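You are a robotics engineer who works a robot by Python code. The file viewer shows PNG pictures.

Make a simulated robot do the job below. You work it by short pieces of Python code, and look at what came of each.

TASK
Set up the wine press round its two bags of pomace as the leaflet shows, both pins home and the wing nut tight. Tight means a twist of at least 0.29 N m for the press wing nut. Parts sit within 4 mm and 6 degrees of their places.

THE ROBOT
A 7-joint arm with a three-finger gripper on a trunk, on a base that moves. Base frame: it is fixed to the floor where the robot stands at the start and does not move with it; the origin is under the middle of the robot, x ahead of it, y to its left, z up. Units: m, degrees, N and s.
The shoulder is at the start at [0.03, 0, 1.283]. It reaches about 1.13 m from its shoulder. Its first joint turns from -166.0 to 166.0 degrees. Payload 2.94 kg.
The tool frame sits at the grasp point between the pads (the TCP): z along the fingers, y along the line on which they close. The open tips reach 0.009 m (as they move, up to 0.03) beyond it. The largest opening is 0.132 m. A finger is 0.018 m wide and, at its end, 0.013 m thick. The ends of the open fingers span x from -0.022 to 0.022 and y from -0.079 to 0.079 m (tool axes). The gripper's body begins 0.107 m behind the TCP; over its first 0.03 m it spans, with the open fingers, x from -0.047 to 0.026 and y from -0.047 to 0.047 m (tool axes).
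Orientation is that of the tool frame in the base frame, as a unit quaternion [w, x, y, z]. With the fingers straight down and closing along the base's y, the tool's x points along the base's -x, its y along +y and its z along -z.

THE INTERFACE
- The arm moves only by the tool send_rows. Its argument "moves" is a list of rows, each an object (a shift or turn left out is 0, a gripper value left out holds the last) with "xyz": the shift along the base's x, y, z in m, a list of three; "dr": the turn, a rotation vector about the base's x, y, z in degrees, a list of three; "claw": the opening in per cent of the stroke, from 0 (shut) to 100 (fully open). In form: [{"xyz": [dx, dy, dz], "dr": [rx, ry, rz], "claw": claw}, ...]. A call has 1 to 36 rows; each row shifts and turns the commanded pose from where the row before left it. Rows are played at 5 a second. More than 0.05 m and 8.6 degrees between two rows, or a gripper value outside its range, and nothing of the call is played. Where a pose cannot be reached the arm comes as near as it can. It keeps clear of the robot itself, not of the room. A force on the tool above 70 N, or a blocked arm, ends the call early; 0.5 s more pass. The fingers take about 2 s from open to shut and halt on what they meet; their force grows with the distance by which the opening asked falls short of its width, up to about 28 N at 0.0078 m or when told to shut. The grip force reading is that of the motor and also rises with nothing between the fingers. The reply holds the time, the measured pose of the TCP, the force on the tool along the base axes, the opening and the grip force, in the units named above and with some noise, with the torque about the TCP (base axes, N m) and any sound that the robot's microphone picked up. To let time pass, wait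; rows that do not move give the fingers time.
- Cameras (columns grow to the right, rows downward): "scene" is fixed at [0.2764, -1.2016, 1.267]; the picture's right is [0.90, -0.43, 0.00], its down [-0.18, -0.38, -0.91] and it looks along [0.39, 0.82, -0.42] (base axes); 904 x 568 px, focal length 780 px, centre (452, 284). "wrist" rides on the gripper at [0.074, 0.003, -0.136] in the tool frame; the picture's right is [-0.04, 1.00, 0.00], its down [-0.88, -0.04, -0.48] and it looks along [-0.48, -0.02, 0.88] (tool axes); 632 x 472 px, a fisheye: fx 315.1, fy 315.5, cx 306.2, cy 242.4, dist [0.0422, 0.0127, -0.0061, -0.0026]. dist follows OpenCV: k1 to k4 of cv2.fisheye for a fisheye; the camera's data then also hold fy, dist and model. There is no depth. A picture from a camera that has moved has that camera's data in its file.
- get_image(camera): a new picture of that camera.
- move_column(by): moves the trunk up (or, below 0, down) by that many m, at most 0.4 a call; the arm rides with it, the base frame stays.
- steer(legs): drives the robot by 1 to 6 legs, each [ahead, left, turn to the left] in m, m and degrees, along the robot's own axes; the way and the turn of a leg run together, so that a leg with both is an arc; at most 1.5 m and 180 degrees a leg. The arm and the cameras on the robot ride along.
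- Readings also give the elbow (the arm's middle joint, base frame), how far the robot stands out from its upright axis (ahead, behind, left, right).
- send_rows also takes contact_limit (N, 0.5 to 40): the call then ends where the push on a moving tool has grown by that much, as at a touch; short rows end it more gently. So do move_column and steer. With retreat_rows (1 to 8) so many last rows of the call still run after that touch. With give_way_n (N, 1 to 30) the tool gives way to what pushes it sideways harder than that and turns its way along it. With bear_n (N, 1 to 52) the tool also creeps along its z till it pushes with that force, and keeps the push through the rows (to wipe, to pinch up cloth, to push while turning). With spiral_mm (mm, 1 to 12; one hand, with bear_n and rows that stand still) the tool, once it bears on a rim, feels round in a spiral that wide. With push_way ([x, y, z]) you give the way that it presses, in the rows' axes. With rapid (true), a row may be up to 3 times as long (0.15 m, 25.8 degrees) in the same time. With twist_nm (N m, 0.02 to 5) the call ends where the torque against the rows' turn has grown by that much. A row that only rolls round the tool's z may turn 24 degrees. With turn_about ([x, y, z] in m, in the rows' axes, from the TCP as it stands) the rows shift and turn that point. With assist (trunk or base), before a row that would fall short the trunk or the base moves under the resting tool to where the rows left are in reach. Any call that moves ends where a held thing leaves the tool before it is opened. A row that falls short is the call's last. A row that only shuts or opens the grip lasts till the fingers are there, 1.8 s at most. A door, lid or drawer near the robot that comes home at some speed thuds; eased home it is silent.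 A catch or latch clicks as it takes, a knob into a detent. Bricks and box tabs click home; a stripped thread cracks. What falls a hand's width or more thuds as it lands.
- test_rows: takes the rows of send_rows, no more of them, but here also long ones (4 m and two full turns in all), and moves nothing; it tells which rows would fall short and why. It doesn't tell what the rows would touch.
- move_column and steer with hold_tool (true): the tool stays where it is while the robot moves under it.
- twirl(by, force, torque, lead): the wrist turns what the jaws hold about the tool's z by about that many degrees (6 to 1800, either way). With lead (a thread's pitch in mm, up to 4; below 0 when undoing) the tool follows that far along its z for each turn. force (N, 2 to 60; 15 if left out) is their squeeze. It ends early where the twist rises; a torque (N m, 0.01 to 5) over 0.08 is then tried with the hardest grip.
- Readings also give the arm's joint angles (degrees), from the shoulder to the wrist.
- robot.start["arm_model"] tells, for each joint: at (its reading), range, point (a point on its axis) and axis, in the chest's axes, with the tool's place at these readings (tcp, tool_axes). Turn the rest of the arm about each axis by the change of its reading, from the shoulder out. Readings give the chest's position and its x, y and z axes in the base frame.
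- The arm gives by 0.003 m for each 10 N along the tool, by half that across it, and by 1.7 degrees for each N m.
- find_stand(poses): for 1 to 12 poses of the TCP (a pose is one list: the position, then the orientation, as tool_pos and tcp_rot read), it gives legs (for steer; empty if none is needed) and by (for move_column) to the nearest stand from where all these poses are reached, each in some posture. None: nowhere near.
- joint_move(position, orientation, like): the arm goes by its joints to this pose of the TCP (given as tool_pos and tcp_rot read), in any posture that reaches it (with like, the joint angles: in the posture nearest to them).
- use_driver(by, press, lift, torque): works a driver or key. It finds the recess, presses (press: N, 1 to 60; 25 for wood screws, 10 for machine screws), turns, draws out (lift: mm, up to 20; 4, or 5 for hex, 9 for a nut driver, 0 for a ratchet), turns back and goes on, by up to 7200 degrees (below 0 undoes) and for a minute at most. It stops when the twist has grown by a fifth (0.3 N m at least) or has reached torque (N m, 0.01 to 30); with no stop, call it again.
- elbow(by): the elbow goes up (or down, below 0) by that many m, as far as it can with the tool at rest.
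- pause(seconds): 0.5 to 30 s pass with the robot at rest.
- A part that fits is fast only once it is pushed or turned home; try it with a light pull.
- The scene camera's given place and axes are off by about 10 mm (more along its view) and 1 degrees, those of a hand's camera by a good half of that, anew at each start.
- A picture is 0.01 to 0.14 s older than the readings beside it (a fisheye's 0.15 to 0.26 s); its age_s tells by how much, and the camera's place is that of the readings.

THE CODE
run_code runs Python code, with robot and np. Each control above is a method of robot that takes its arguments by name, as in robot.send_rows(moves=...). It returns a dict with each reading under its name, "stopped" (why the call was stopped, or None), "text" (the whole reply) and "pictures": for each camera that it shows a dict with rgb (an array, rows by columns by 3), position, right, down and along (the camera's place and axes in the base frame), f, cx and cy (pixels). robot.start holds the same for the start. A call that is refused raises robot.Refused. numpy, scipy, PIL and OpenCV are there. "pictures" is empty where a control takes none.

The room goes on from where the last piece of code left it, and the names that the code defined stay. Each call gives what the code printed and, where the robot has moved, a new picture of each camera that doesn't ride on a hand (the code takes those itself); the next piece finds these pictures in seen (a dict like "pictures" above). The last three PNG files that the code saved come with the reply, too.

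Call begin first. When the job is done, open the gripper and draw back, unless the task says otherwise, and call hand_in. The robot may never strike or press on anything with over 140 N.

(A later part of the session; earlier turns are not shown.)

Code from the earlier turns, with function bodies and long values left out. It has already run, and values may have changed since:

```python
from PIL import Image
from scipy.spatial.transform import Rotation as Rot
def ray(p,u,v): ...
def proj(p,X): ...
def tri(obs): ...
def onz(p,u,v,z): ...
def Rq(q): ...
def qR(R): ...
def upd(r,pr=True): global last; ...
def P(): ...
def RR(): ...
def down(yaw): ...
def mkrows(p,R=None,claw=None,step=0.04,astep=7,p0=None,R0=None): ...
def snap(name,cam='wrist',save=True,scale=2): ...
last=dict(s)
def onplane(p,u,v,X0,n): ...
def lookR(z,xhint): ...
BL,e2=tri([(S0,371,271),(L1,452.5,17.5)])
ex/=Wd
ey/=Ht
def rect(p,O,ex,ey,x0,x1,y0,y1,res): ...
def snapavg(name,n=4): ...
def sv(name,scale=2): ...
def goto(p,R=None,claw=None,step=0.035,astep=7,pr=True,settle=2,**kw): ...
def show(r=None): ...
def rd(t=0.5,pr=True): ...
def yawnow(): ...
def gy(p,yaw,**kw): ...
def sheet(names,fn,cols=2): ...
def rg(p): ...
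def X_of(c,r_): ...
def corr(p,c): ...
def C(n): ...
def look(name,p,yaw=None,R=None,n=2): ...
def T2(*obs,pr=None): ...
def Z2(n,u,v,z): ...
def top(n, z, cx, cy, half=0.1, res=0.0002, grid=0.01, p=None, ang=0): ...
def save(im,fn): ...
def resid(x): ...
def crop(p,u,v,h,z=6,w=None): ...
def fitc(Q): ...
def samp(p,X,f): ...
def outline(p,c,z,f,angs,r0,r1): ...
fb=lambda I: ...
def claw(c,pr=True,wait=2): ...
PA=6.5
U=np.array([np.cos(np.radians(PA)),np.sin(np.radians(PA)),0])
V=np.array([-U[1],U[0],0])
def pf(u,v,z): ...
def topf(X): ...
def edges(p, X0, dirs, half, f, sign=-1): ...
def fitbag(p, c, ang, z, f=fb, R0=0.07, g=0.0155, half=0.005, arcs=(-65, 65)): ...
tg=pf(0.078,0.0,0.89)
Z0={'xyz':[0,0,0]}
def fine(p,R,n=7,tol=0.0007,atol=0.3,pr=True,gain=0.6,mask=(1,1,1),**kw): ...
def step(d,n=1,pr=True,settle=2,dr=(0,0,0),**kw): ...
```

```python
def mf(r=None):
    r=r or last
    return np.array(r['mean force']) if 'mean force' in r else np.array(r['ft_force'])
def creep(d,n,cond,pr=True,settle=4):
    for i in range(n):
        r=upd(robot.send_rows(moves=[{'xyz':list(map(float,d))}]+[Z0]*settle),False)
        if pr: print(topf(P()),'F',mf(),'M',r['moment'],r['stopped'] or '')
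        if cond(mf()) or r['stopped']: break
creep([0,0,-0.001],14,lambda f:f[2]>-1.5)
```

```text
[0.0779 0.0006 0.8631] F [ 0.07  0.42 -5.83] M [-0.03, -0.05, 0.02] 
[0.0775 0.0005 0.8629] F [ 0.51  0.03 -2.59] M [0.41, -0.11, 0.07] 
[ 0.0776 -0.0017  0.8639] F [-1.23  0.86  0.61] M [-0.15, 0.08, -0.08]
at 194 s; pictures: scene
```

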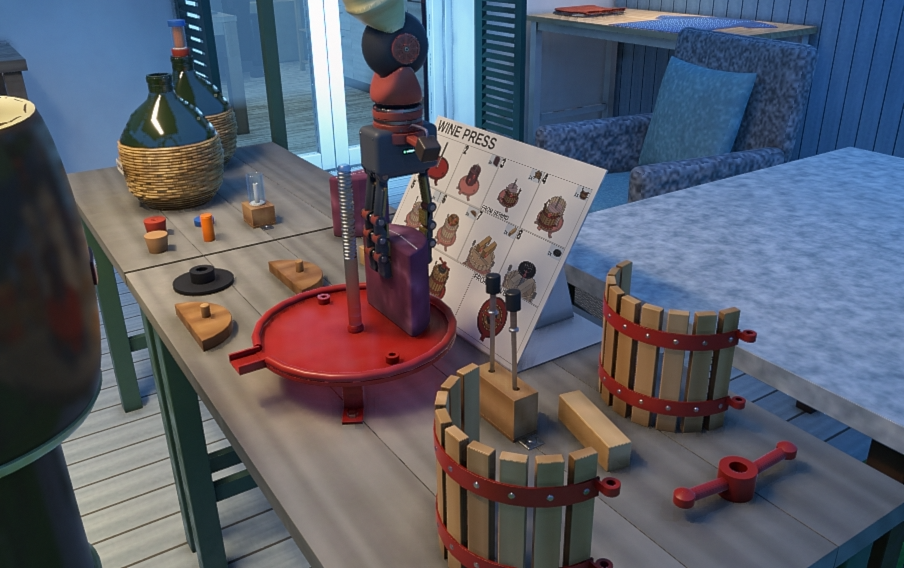

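```python
claw(56,wait=3)
step([0,0,0.10],5,pr=False)
goto(pf(0.05,0.03,1.04),down(96.5),claw=100,pr=False);rd(1)
snapavg('b8',2);sv('b8')
def topP(n,z,u=0,v=0,half=0.12,res=0.0003,grid=0.01):
    c=pf(u,v,0);return top(n,z,c[0],c[1],half,res,grid,ang=PA)
save(topP('b8',0.877,half=0.13,res=0.00025),'t.png')
```

```text
t 195.7 pos [0.6558, -0.2689, 0.864] z [-0.003 -0.    -1.   ] yaw 96.3 F [-0.7, -0.6, 0.1] M [0.01, 0.02, -0.04] w 0.0743 gf 0.0 j7 -99.4 stop None
    ['mean force: [-0.05, 0.04, -1.28]']
t 199.9 pos [0.6243, -0.2401, 1.0418] z [ 0.001  0.001 -1.   ] yaw 96.5 F [-1.0, 0.7, 0.0] M [-0.01, -0.02, 0.0] w 0.1319 gf 0.1 j7 -96.1 stop None
    ['mean force: [0.01, 0.03, 0.11]']
at 200 s; pictures: scene, b8.png, t.png
```

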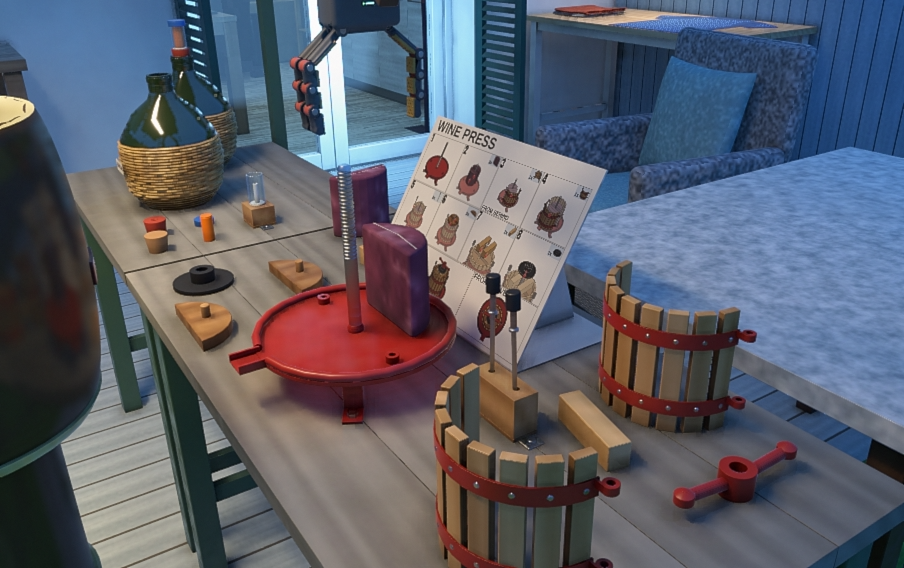

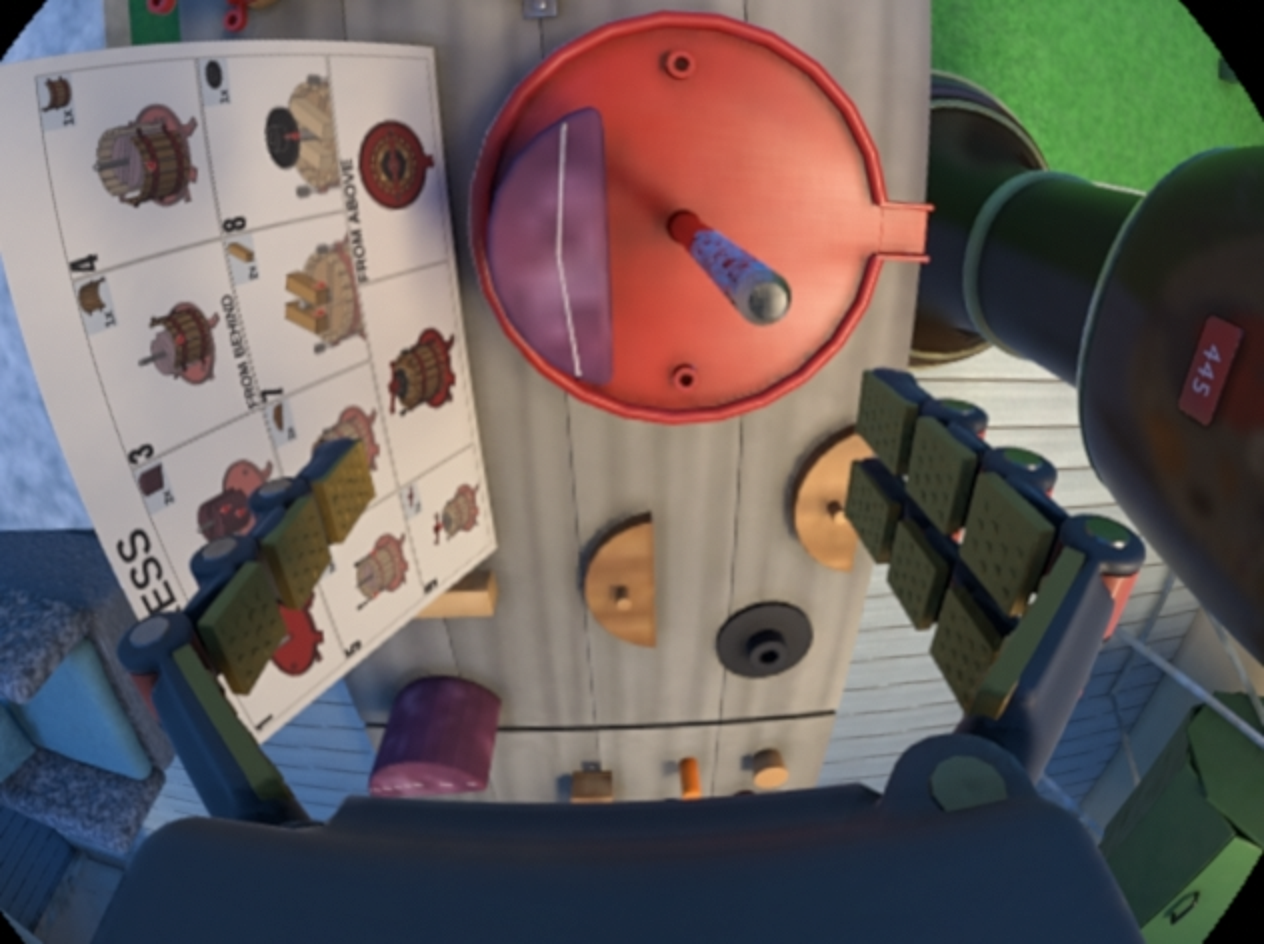

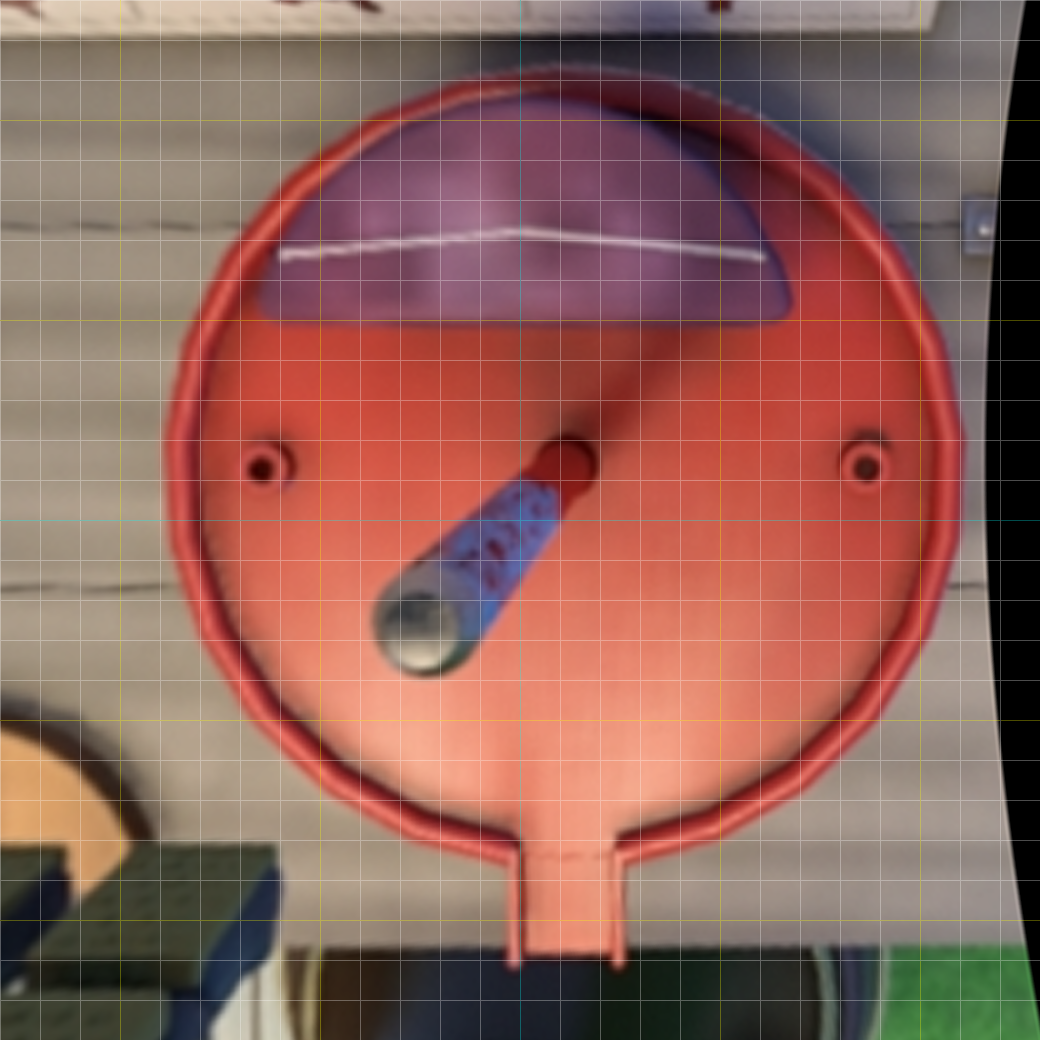

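```python
def tiltR(yaw,axis,deg): return Rot.from_rotvec(np.array(axis,float)*deg,degrees=True)*down(yaw)
def tcp_for_tip(T,R,reach=0.029): return np.array(T)-reach*R.as_matrix()[:,2]
Rp=tiltR(96.5,V,15);print(Rp.as_matrix()[:,2])
claw(0,False)
goto(tcp_for_tip(pf(0.15,0,0.98),Rp),Rp,pr=False)
goto(tcp_for_tip(pf(0.15,0,0.90),Rp),Rp,pr=False)
fine(tcp_for_tip(pf(0.145,0,0.86),Rp),Rp)
goto(tcp_for_tip(pf(0.129,-0.0005,0.785),Rp),Rp,contact_limit=5)
fine(tcp_for_tip(pf(0.129,-0.0005,0.785),Rp),Rp)
snapavg('b9',1);sv('b9')
```

```text
[-0.2572 -0.0293 -0.9659]
t 211.8 pos [0.7303, -0.2579, 0.8875] z [-0.258 -0.03  -0.966] yaw 96.5 F [0.0, 0.5, -0.4] M [0.0, 0.02, 0.01] w 0.0 gf 23.2 j7 -95.1 stop None
    ['mean force: [-0.51, -0.1, -0.55]']
   err mm [ 0.1  1.  -0.5] press frame [0.1527 0.001  0.8875]
t 215.5 pos [0.7151, -0.2625, 0.8133] z [-0.258 -0.03  -0.966] yaw 96.5 F [0.1, 0.0, 0.1] M [-0.02, 0.01, -0.01] w 0.0 gf 22.0 j7 -95.2 stop None
    ['mean force: [0.29, -0.02, 0.0]']
t 220.4 pos [0.7139, -0.262, 0.813] z [-0.261 -0.028 -0.965] yaw 96.6 F [-0.6, 0.1, 0.0] M [0.0, -0.01, 0.03] w 0.0 gf 22.4 j7 -95.5 stop None
    ['mean force: [0.19, 0.19, -0.1]']
   err mm [-0.5 -0.8 -0. ] press frame [ 0.1359 -0.0012  0.813 ]
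at 220 s; pictures: scene, b9.png
```

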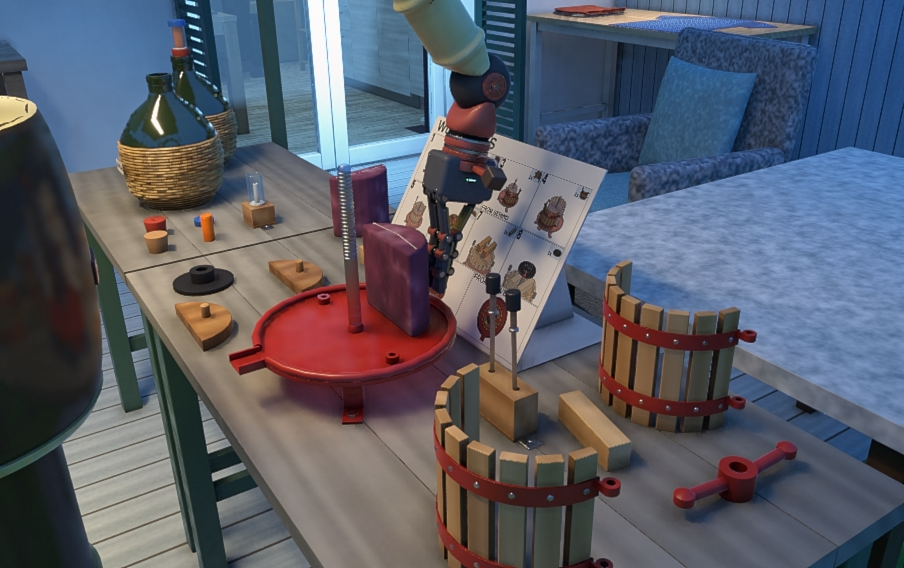

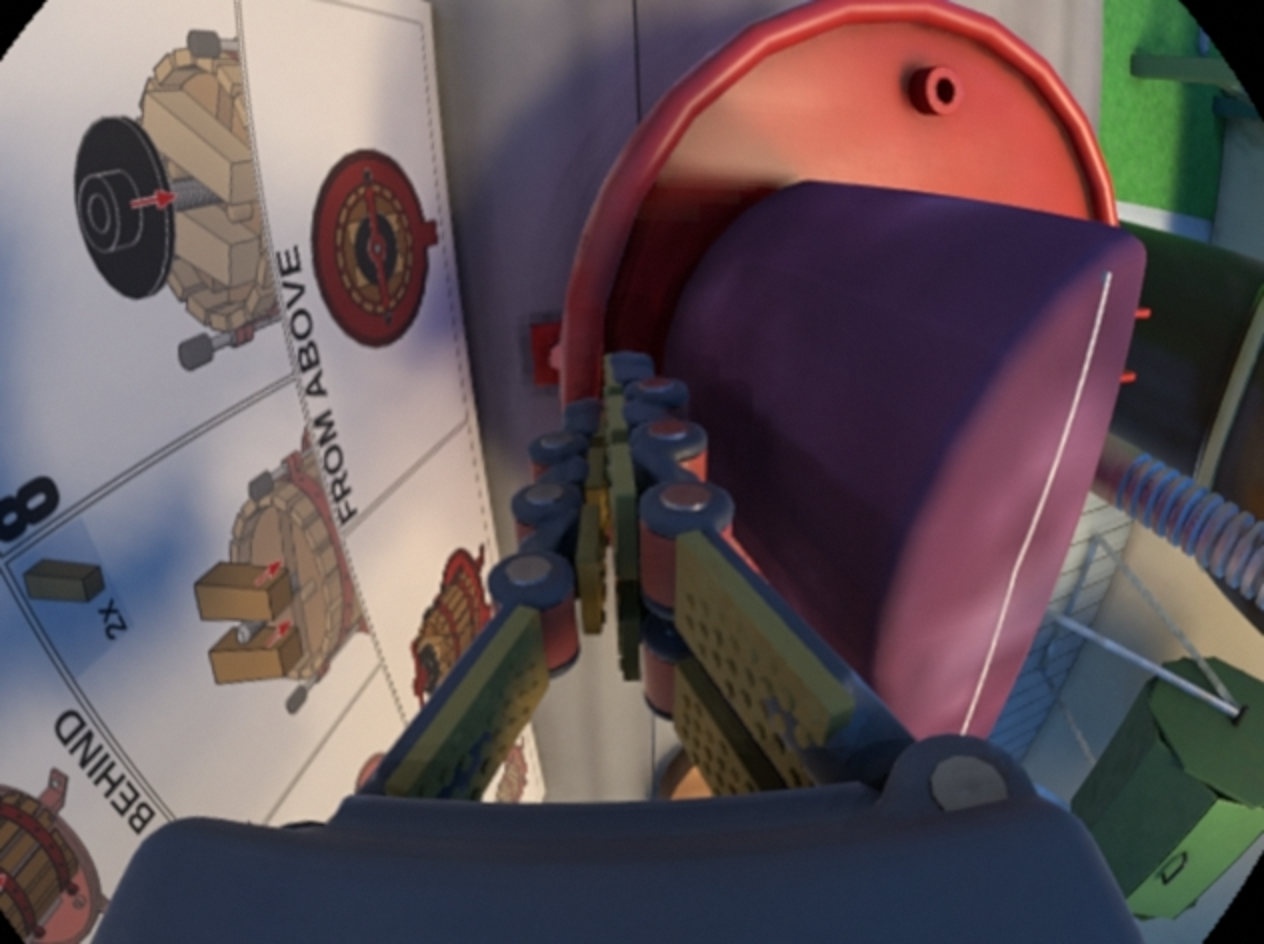

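```python
Image.fromarray(rect(C('b9'),BL,ex,ey,0.22,0.42,-0.01,0.19,0.00016)).save('r4.png')
creep(-U*0.005,7,lambda f:np.hypot(f[0],f[1])>10,settle=3)
snapavg('b10',1);sv('b10')
```

```text
[ 0.1308 -0.0018  0.8127] F [0.2  0.46 0.05] M [0.04, -0.02, -0.05] 
[ 0.1259 -0.0013  0.8116] F [ 0.11 -0.2  -0.27] M [0.0, 0.0, -0.01] 
[ 0.1228 -0.0016  0.8142] F [1.1  1.54 0.44] M [0.02, -0.04, 0.0] 
[ 0.1186 -0.0023  0.8139] F [2.4  0.81 0.36] M [-0.04, -0.03, -0.05] 
[ 0.1124 -0.002   0.8127] F [2.5  0.67 0.83] M [0.01, -0.02, 0.04] 
[ 0.1082 -0.0032  0.8137] F [2.76 0.45 1.29] M [0.03, -0.07, -0.02] 
[ 0.1022 -0.002   0.8135] F [ 2.63 -0.09  1.19] M [-0.03, -0.02, 0.04]
at 227 s; pictures: scene, r4.png, b10.png
```

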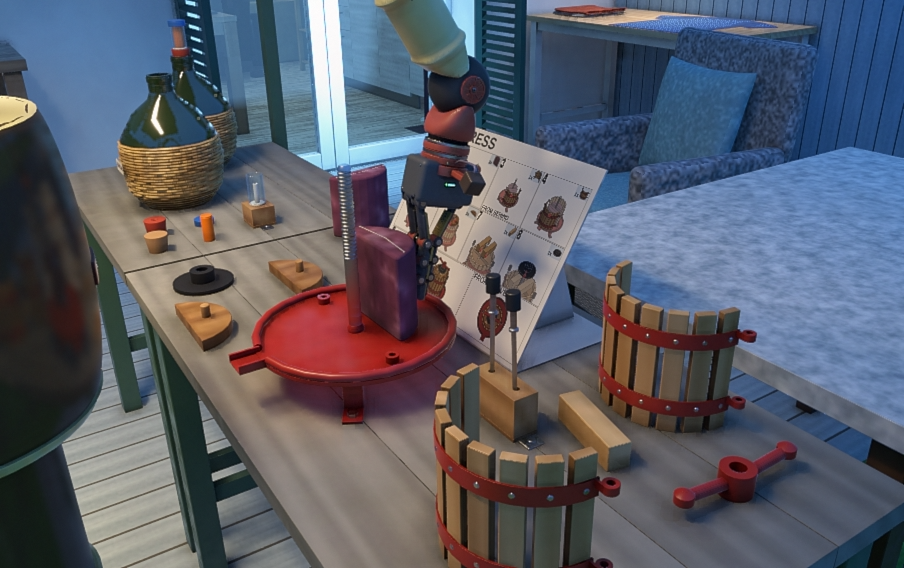

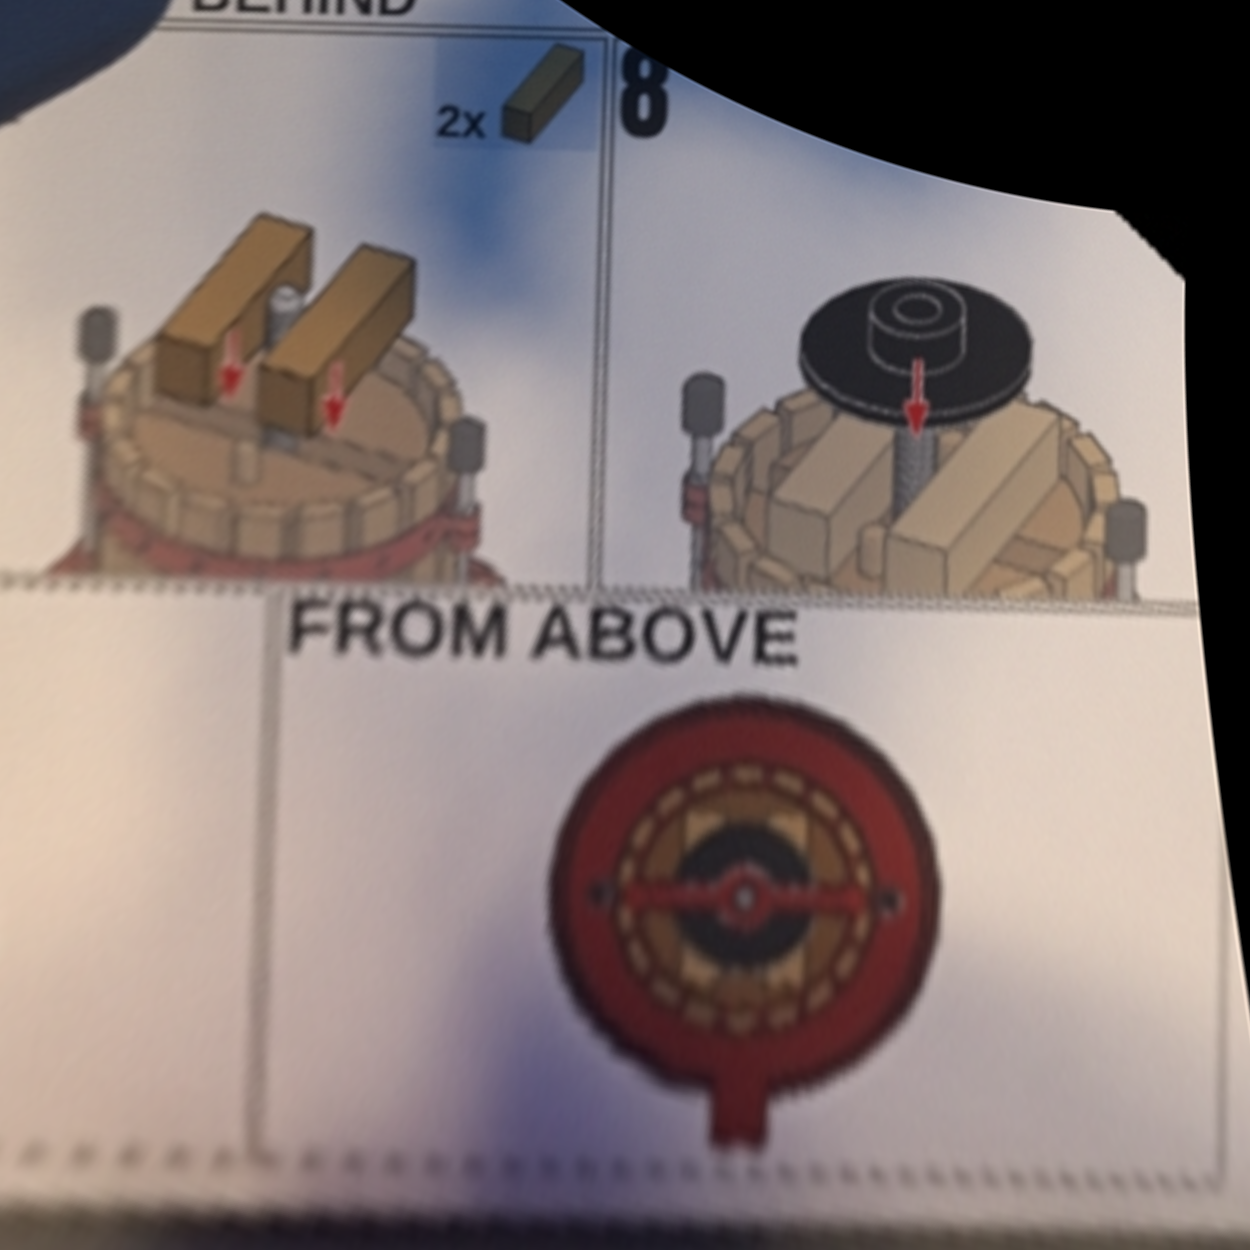

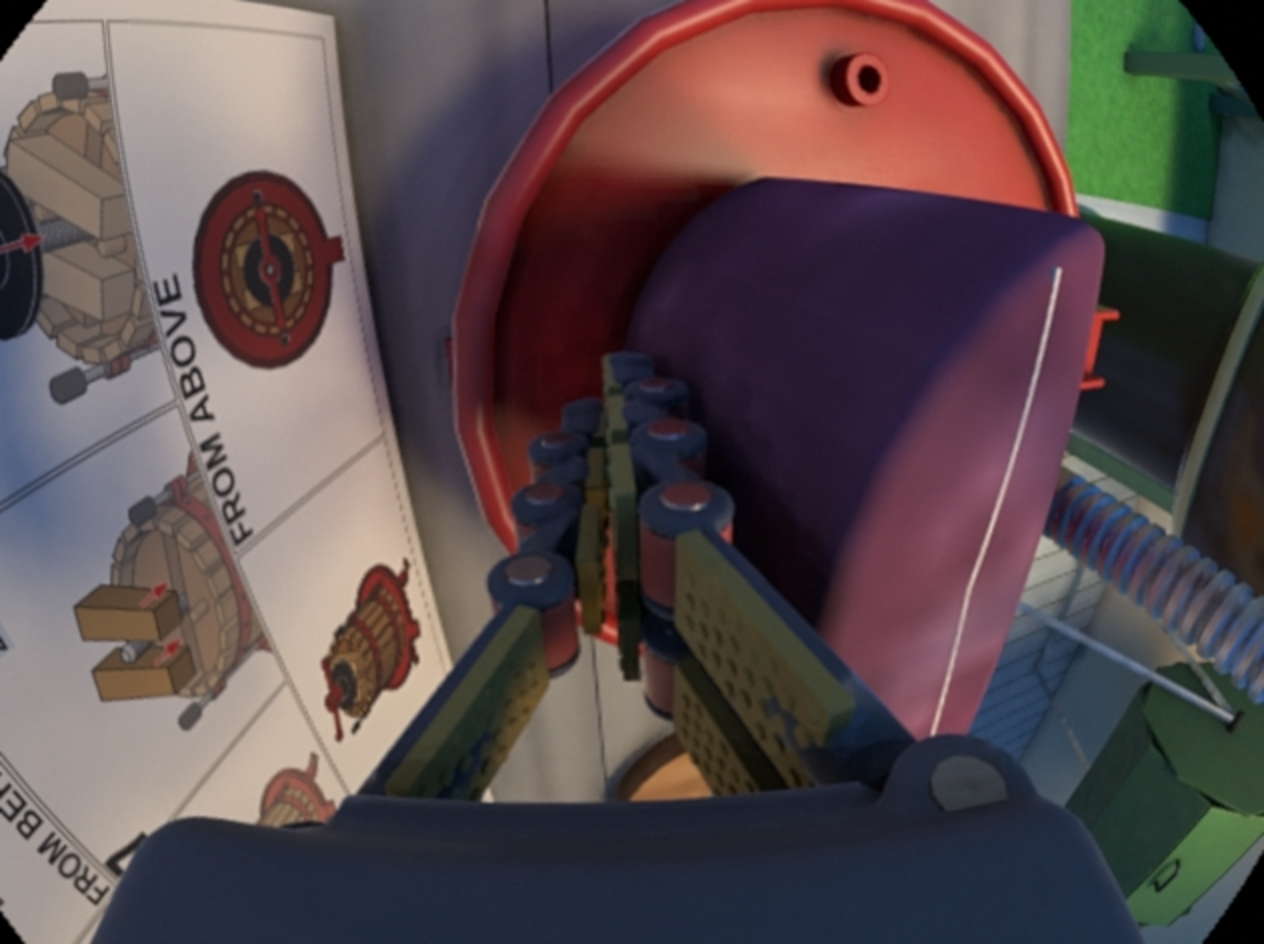

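```python
creep(-U*0.004+V*0.0004,2,lambda f:np.hypot(f[0],f[1])>6,settle=3)
creep(-U*0.0015,6,lambda f:np.hypot(f[0],f[1])>5 or topf(P())[0]<0.0885,settle=3)
step(U*0.02,2,pr=False)
goto(pf(0.16,0,0.95),Rp,pr=False)
goto(pf(0.11,0.03,1.05),down(96.5),pr=False)
goto(pf(0.03,0.06,1.04),down(96.5),claw=100,pr=False);rd(1)
snapavg('b11',2);sv('b11')
save(topP('b11',0.882,half=0.13,res=0.00025),'t.png')
```

```text
[ 0.0982 -0.0018  0.8137] F [3.14 0.07 0.63] M [0.0, -0.03, -0.03] 
[ 0.0951 -0.0004  0.813 ] F [2.94 0.31 0.39] M [0.0, -0.02, 0.0] 
[ 0.0926 -0.0013  0.8133] F [2.48 0.89 0.72] M [-0.01, -0.08, 0.01] 
[ 0.09   -0.0017  0.8131] F [ 2.87 -0.23  1.09] M [0.0, -0.05, 0.02] 
[ 0.0897 -0.0006  0.8129] F [ 3.3  -0.04  1.41] M [0.01, -0.04, -0.01] 
[0.0888 0.0004 0.8125] F [3.09 0.34 0.84] M [-0.01, -0.05, -0.01] 
[ 0.0863 -0.0005  0.8133] F [2.71 0.86 1.4 ] M [-0.01, -0.05, -0.02] 
t 239.6 pos [0.6016, -0.2106, 1.0409] z [ 0.003 -0.003 -1.   ] yaw 96.5 F [0.7, -0.3, -1.2] M [-0.01, 0.01, 0.02] w 0.1314 gf 0.1 j7 -92.3 stop None
    ['mean force: [-0.16, -0.01, 0.09]']
at 240 s; pictures: scene, b11.png, t.png
```

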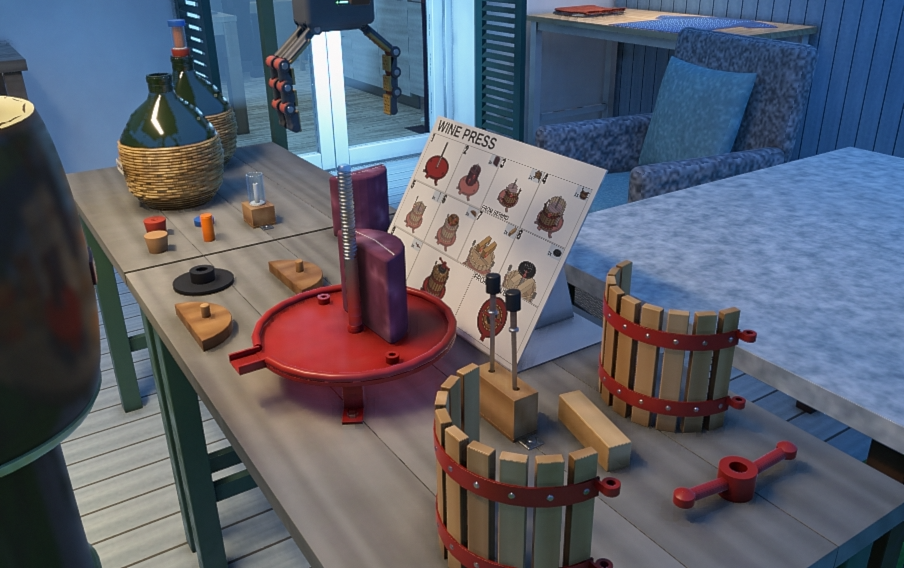

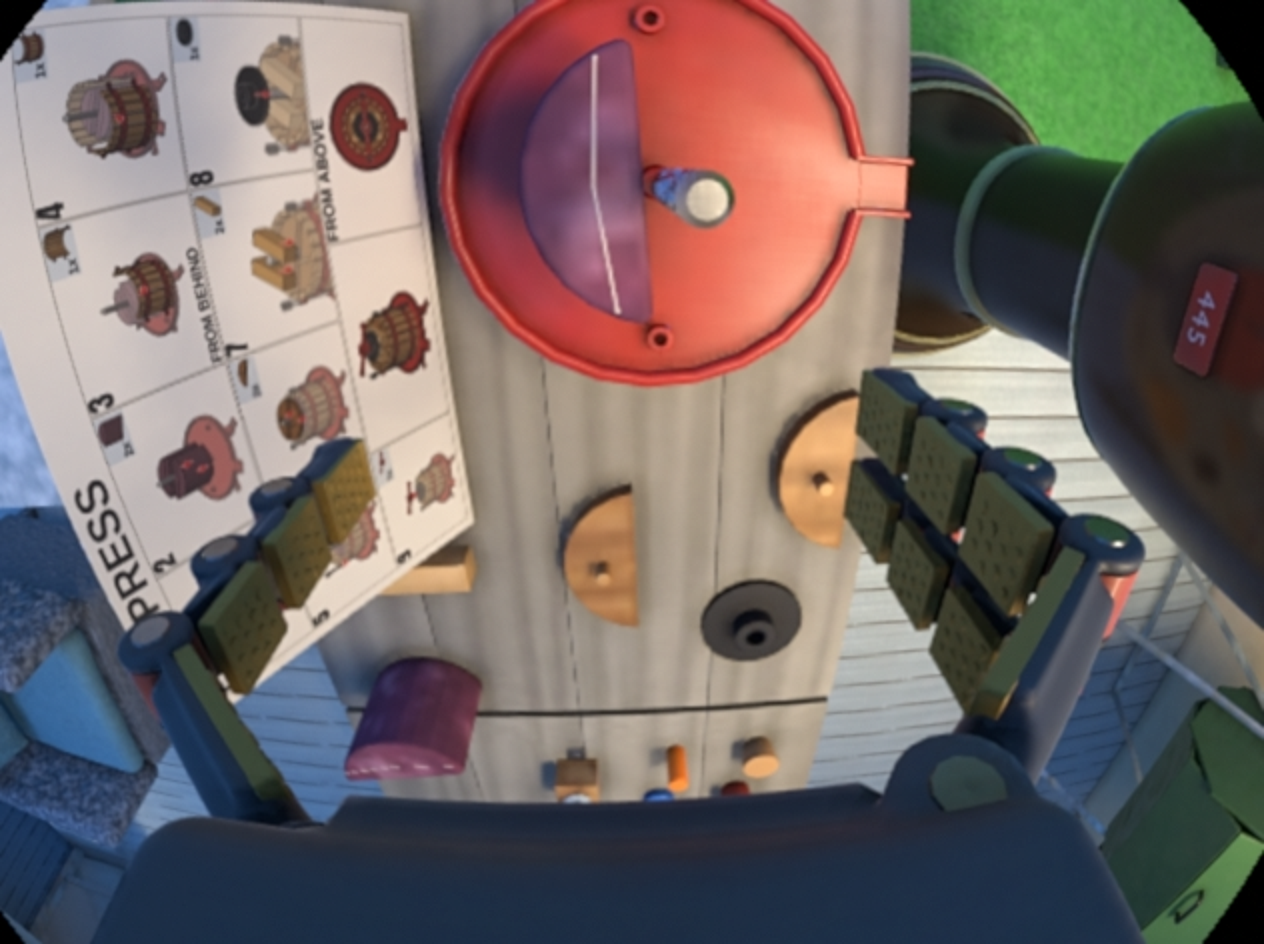

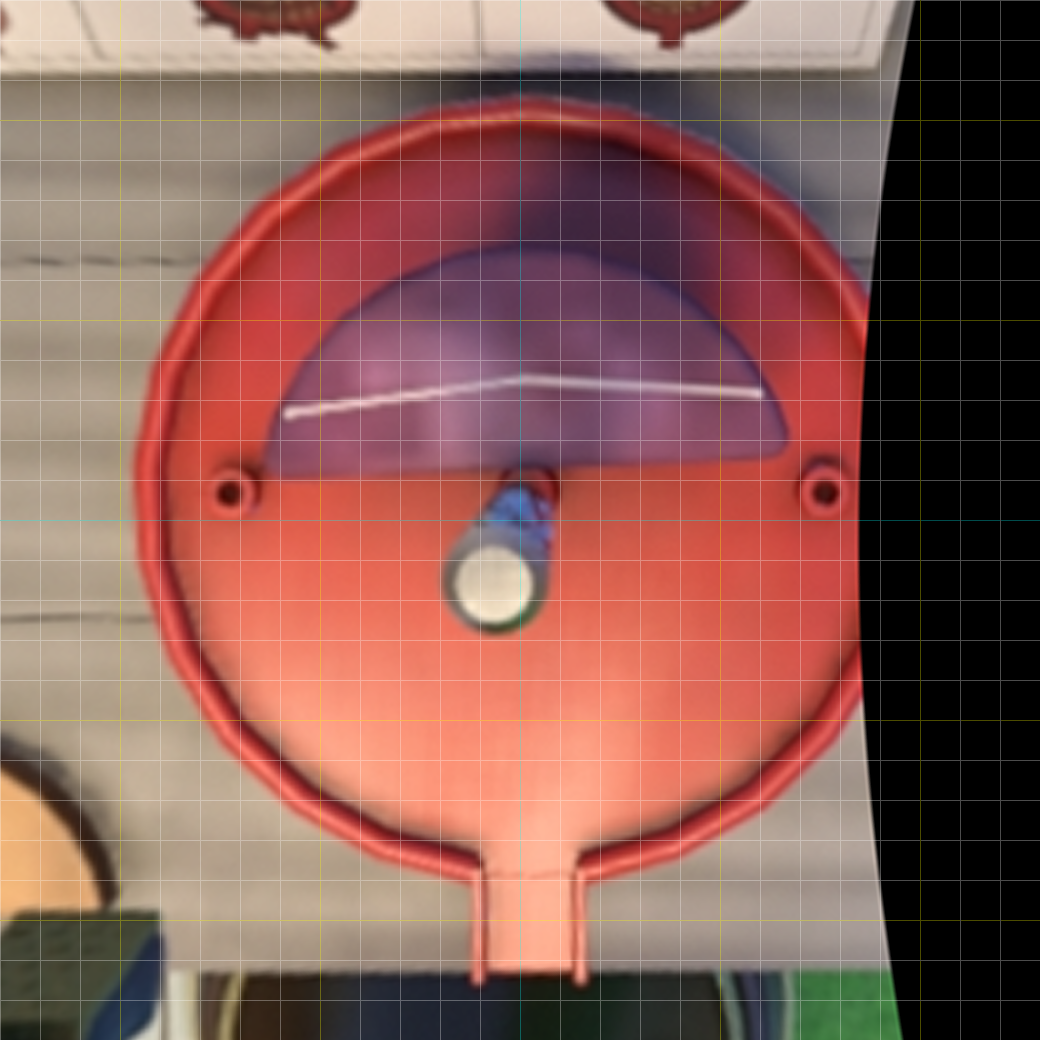

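```python
goto([0.58,-0.05,1.08],down(17),pr=False)
upd(robot.move_column(by=-0.13,hold_tool=True));print(last['chest position'])
print(robot.test_rows(moves=[{'xyz':(np.array([0.80,0.225,0.92])-P()).tolist()},{'xyz':[-0.017,0,-0.12]}])['text'])
```

```text
t 245.3 pos [0.5816, -0.0518, 1.0804] z [ 0.004  0.003 -1.   ] yaw 16.9 F [-0.3, -0.2, -0.7] M [-0.02, -0.01, 0.04] w 0.1314 gf 0.0 j7 5.5 stop None
[0.0715, -0.2612, 1.1626]
every row is in reach
at 245 s; pictures: scene
```

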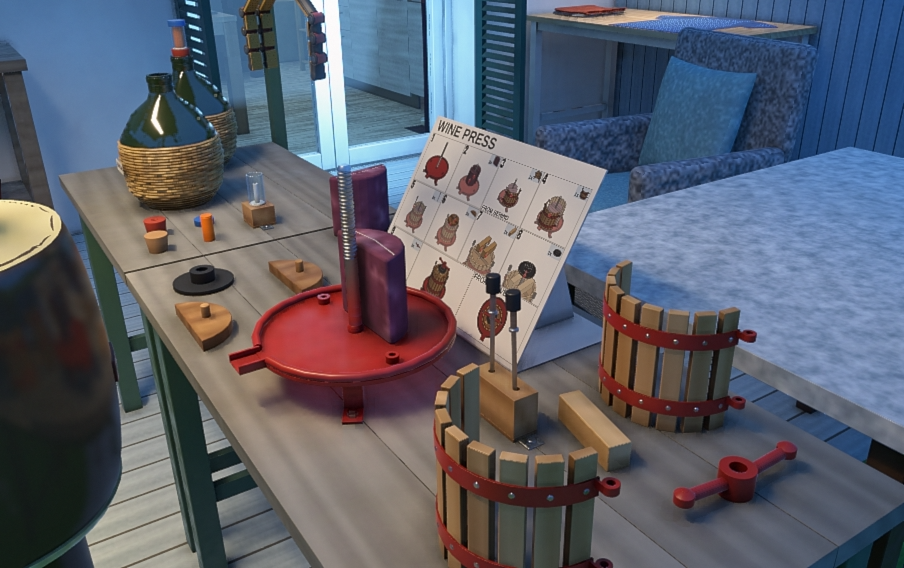

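```python
goto([0.68,0.2,0.96],down(17),pr=False)
goto([0.795,0.228,0.90],down(17));rd(1);snapavg('b12',2);sv('b12')
print(last['joint angles'],last['elbow'])
for n in ('b4','b12'):
    for z in (0.812,): c2,R2,ang2,g2=fitbag(C(n),[0.773,0.269],17-90,z,g=0.0135,arcs=(-20,65) if n=='b4' else (-55,65))
save(top('b12',0.815,0.782,0.228,half=0.08,res=0.00025,ang=17),'t.png')
```

```text
t 250.1 pos [0.7942, 0.2253, 0.9013] z [-0.007 -0.005 -1.   ] yaw 16.8 F [0.1, 0.4, 0.1] M [0.01, 0.02, 0.04] w 0.1314 gf 0.0 j7 17.9 stop None
    ['mean force: [0.28, 0.32, -0.06]']
t 251.1 pos [0.7938, 0.2265, 0.9019] z [-0.007 -0.005 -1.   ] yaw 16.8 F [0.8, 0.1, 0.8] M [0.01, -0.03, 0.01] w 0.1314 gf 0.0 j7 18.0 stop None
    ['mean force: [0.09, -0.08, -0.35]']
[-35.1, 68.6, 7.7, 29.0, 1.1, 74.6, 18.0] [0.4676, -0.0313, 1.2464]
centre [0.7737 0.2742] R 0.0750 err 0.0013 ang -73.5 flat off 0.0178 thick 0.0572
centre [0.7726 0.2724] R 0.0734 err 0.0003 ang -72.8 flat off 0.0158 thick 0.0576
at 251 s; pictures: scene, b12.png, t.png
```

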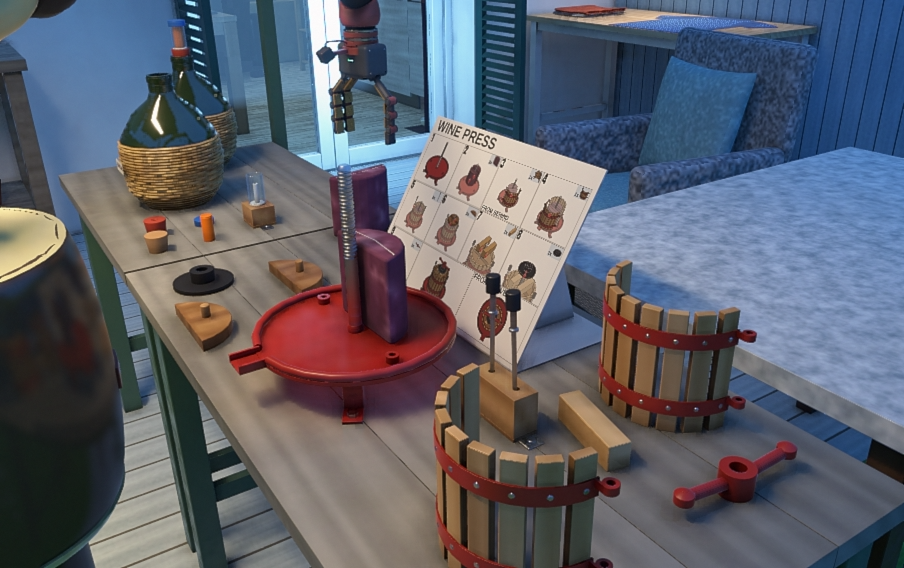

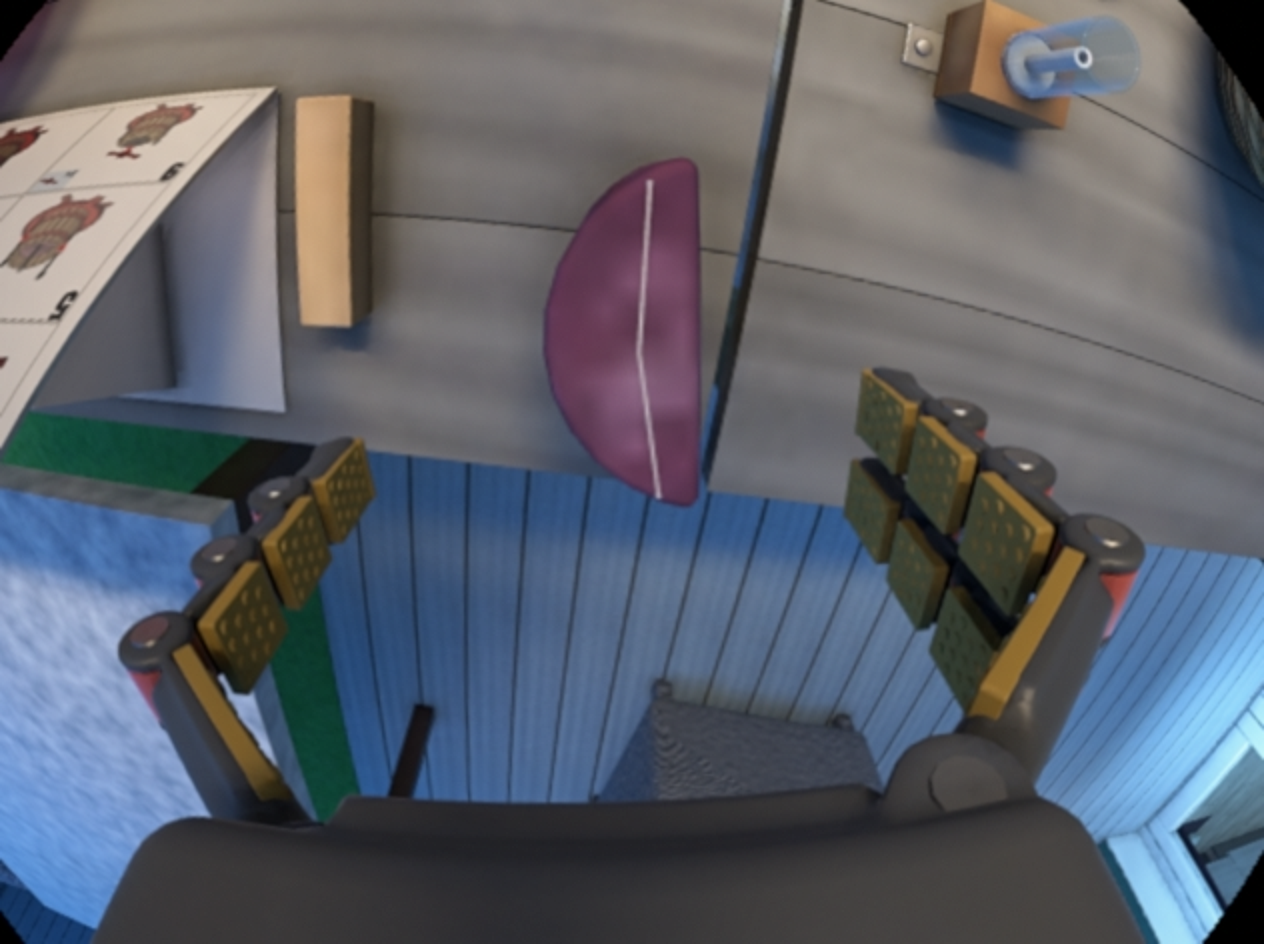

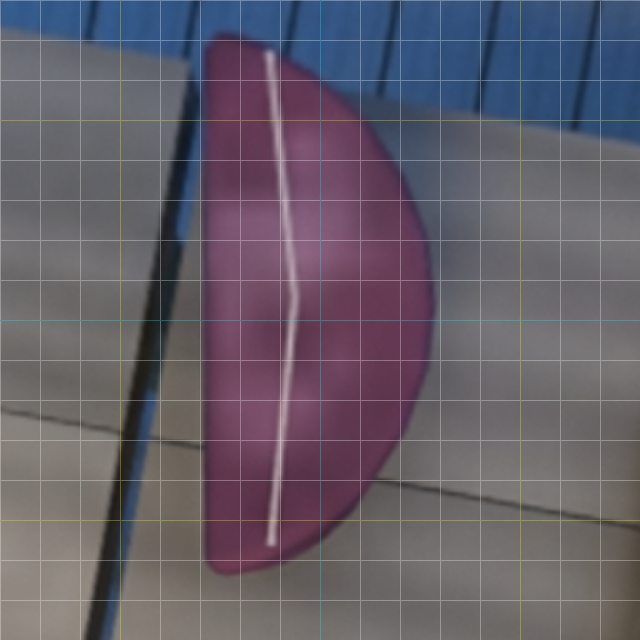

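```python
g=np.array([0.7855,0.2293,0.803]);Rg=down(17.2)
goto(g+[0,0,0.07],Rg,claw=66,pr=False)
fine(g+[0,0,0.06],Rg,n=3)
goto(g,Rg,contact_limit=6)
fine(g,Rg)
claw(0,wait=4)
step([0,0,0.03],3);rd(0.5)
snapavg('b13',1);sv('b13')
if mf()[2]<-5:
    goto([0.72,0.2,0.94],Rg,step=0.02,pr=False)
    goto([0.52,0.03,0.93],down(-83.5),step=0.02,astep=6,pr=False)
    goto(pf(-0.078,0.14,0.92),down(-83.5),step=0.02)
    goto(pf(-0.078,0.0,0.90),down(-83.5),step=0.015)
    fine(pf(-0.078,0.0,0.872),down(-83.5));rd(0.5,False)
    snapavg('b14',1);sv('b14')
```

```text
t 254.9 pos [0.7859, 0.2289, 0.8634] z [ 0.  0. -1.] yaw 17.4 F [-0.1, -0.3, -0.7] M [0.01, 0.04, 0.02] w 0.087 gf 0.1 j7 17.8 stop None
    ['mean force: [-0.09, -0.15, -0.44]']
   err mm [ 0.4 -0.4  0.4] press frame [0.263  0.4784 0.8634]
t 257.9 pos [0.7849, 0.2304, 0.8039] z [ 0.    -0.002 -1.   ] yaw 17.2 F [-0.5, -1.1, -0.9] M [0.02, 0.01, -0.03] w 0.087 gf 0.0 j7 18.0 stop None
    ['mean force: [-0.16, -0.04, -0.3]']
t 262.8 pos [0.7865, 0.2295, 0.8015] z [-0.002 -0.    -1.   ] yaw 17.0 F [0.8, 0.2, 0.2] M [-0.01, 0.04, 0.02] w 0.087 gf 0.1 j7 18.1 stop None
    ['mean force: [0.22, -0.11, 0.23]']
   err mm [ 1.   0.2 -1.5] press frame [0.2637 0.4789 0.8015]
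t 264.8 pos [0.7861, 0.2296, 0.8018] z [ 0.004  0.003 -1.   ] yaw 17.1 F [-0.6, 1.3, -0.3] M [-0.01, -0.02, 0.0] w 0.0576 gf 27.8 j7 18.0 stop None
    ['mean force: [-0.38, 0.28, 0.15]']
t 266.0 pos [0.7868, 0.2285, 0.8314] z [ 0.002  0.    -1.   ] yaw 17.1 F [-0.4, 0.3, -6.9] M [-0.04, -0.03, -0.03] w 0.0576 gf 27.1 j7 18.1 stop None
    ['mean force: [-0.2, -0.32, -6.98]']
   press frame [0.2639 0.4779 0.8314]
t 266.5 pos [0.7866, 0.2288, 0.8321] z [ 0.004  0.003 -1.   ] yaw 17.1 F [0.1, 0.3, -7.2] M [-0.02, -0.04, 0.01] w 0.0576 gf 27.1 j7 18.1 stop None
    ['mean force: [0.06, 0.28, -6.95]']
t 275.7 pos [0.4867, -0.1459, 0.9213] z [ 0.003  0.003 -1.   ] yaw -83.4 F [0.2, 0.3, -7.4] M [-0.01, 0.05, -0.02] w 0.0576 gf 27.3 j7 97.9 stop None
    ['mean force: [-0.06, -0.43, -7.29]']
t 278.3 pos [0.5011, -0.2839, 0.9012] z [ 0.003  0.003 -1.   ] yaw -83.3 F [0.4, -0.1, -7.8] M [0.02, 0.05, -0.01] w 0.0576 gf 26.7 j7 78.0 stop None
    ['mean force: [-0.06, -0.56, -7.03]']
t 281.5 pos [0.5014, -0.2846, 0.8722] z [-0.001 -0.001 -1.   ] yaw -83.3 F [-1.3, -1.1, -7.1] M [-0.01, 0.02, -0.01] w 0.0576 gf 27.5 j7 77.9 stop None
    ['mean force: [0.05, -0.19, -7.37]']
   err mm [0.2 0.4 0.2] press frame [-0.0778  0.0004  0.8722]
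at 282 s; pictures: scene, b13.png, b14.png
```

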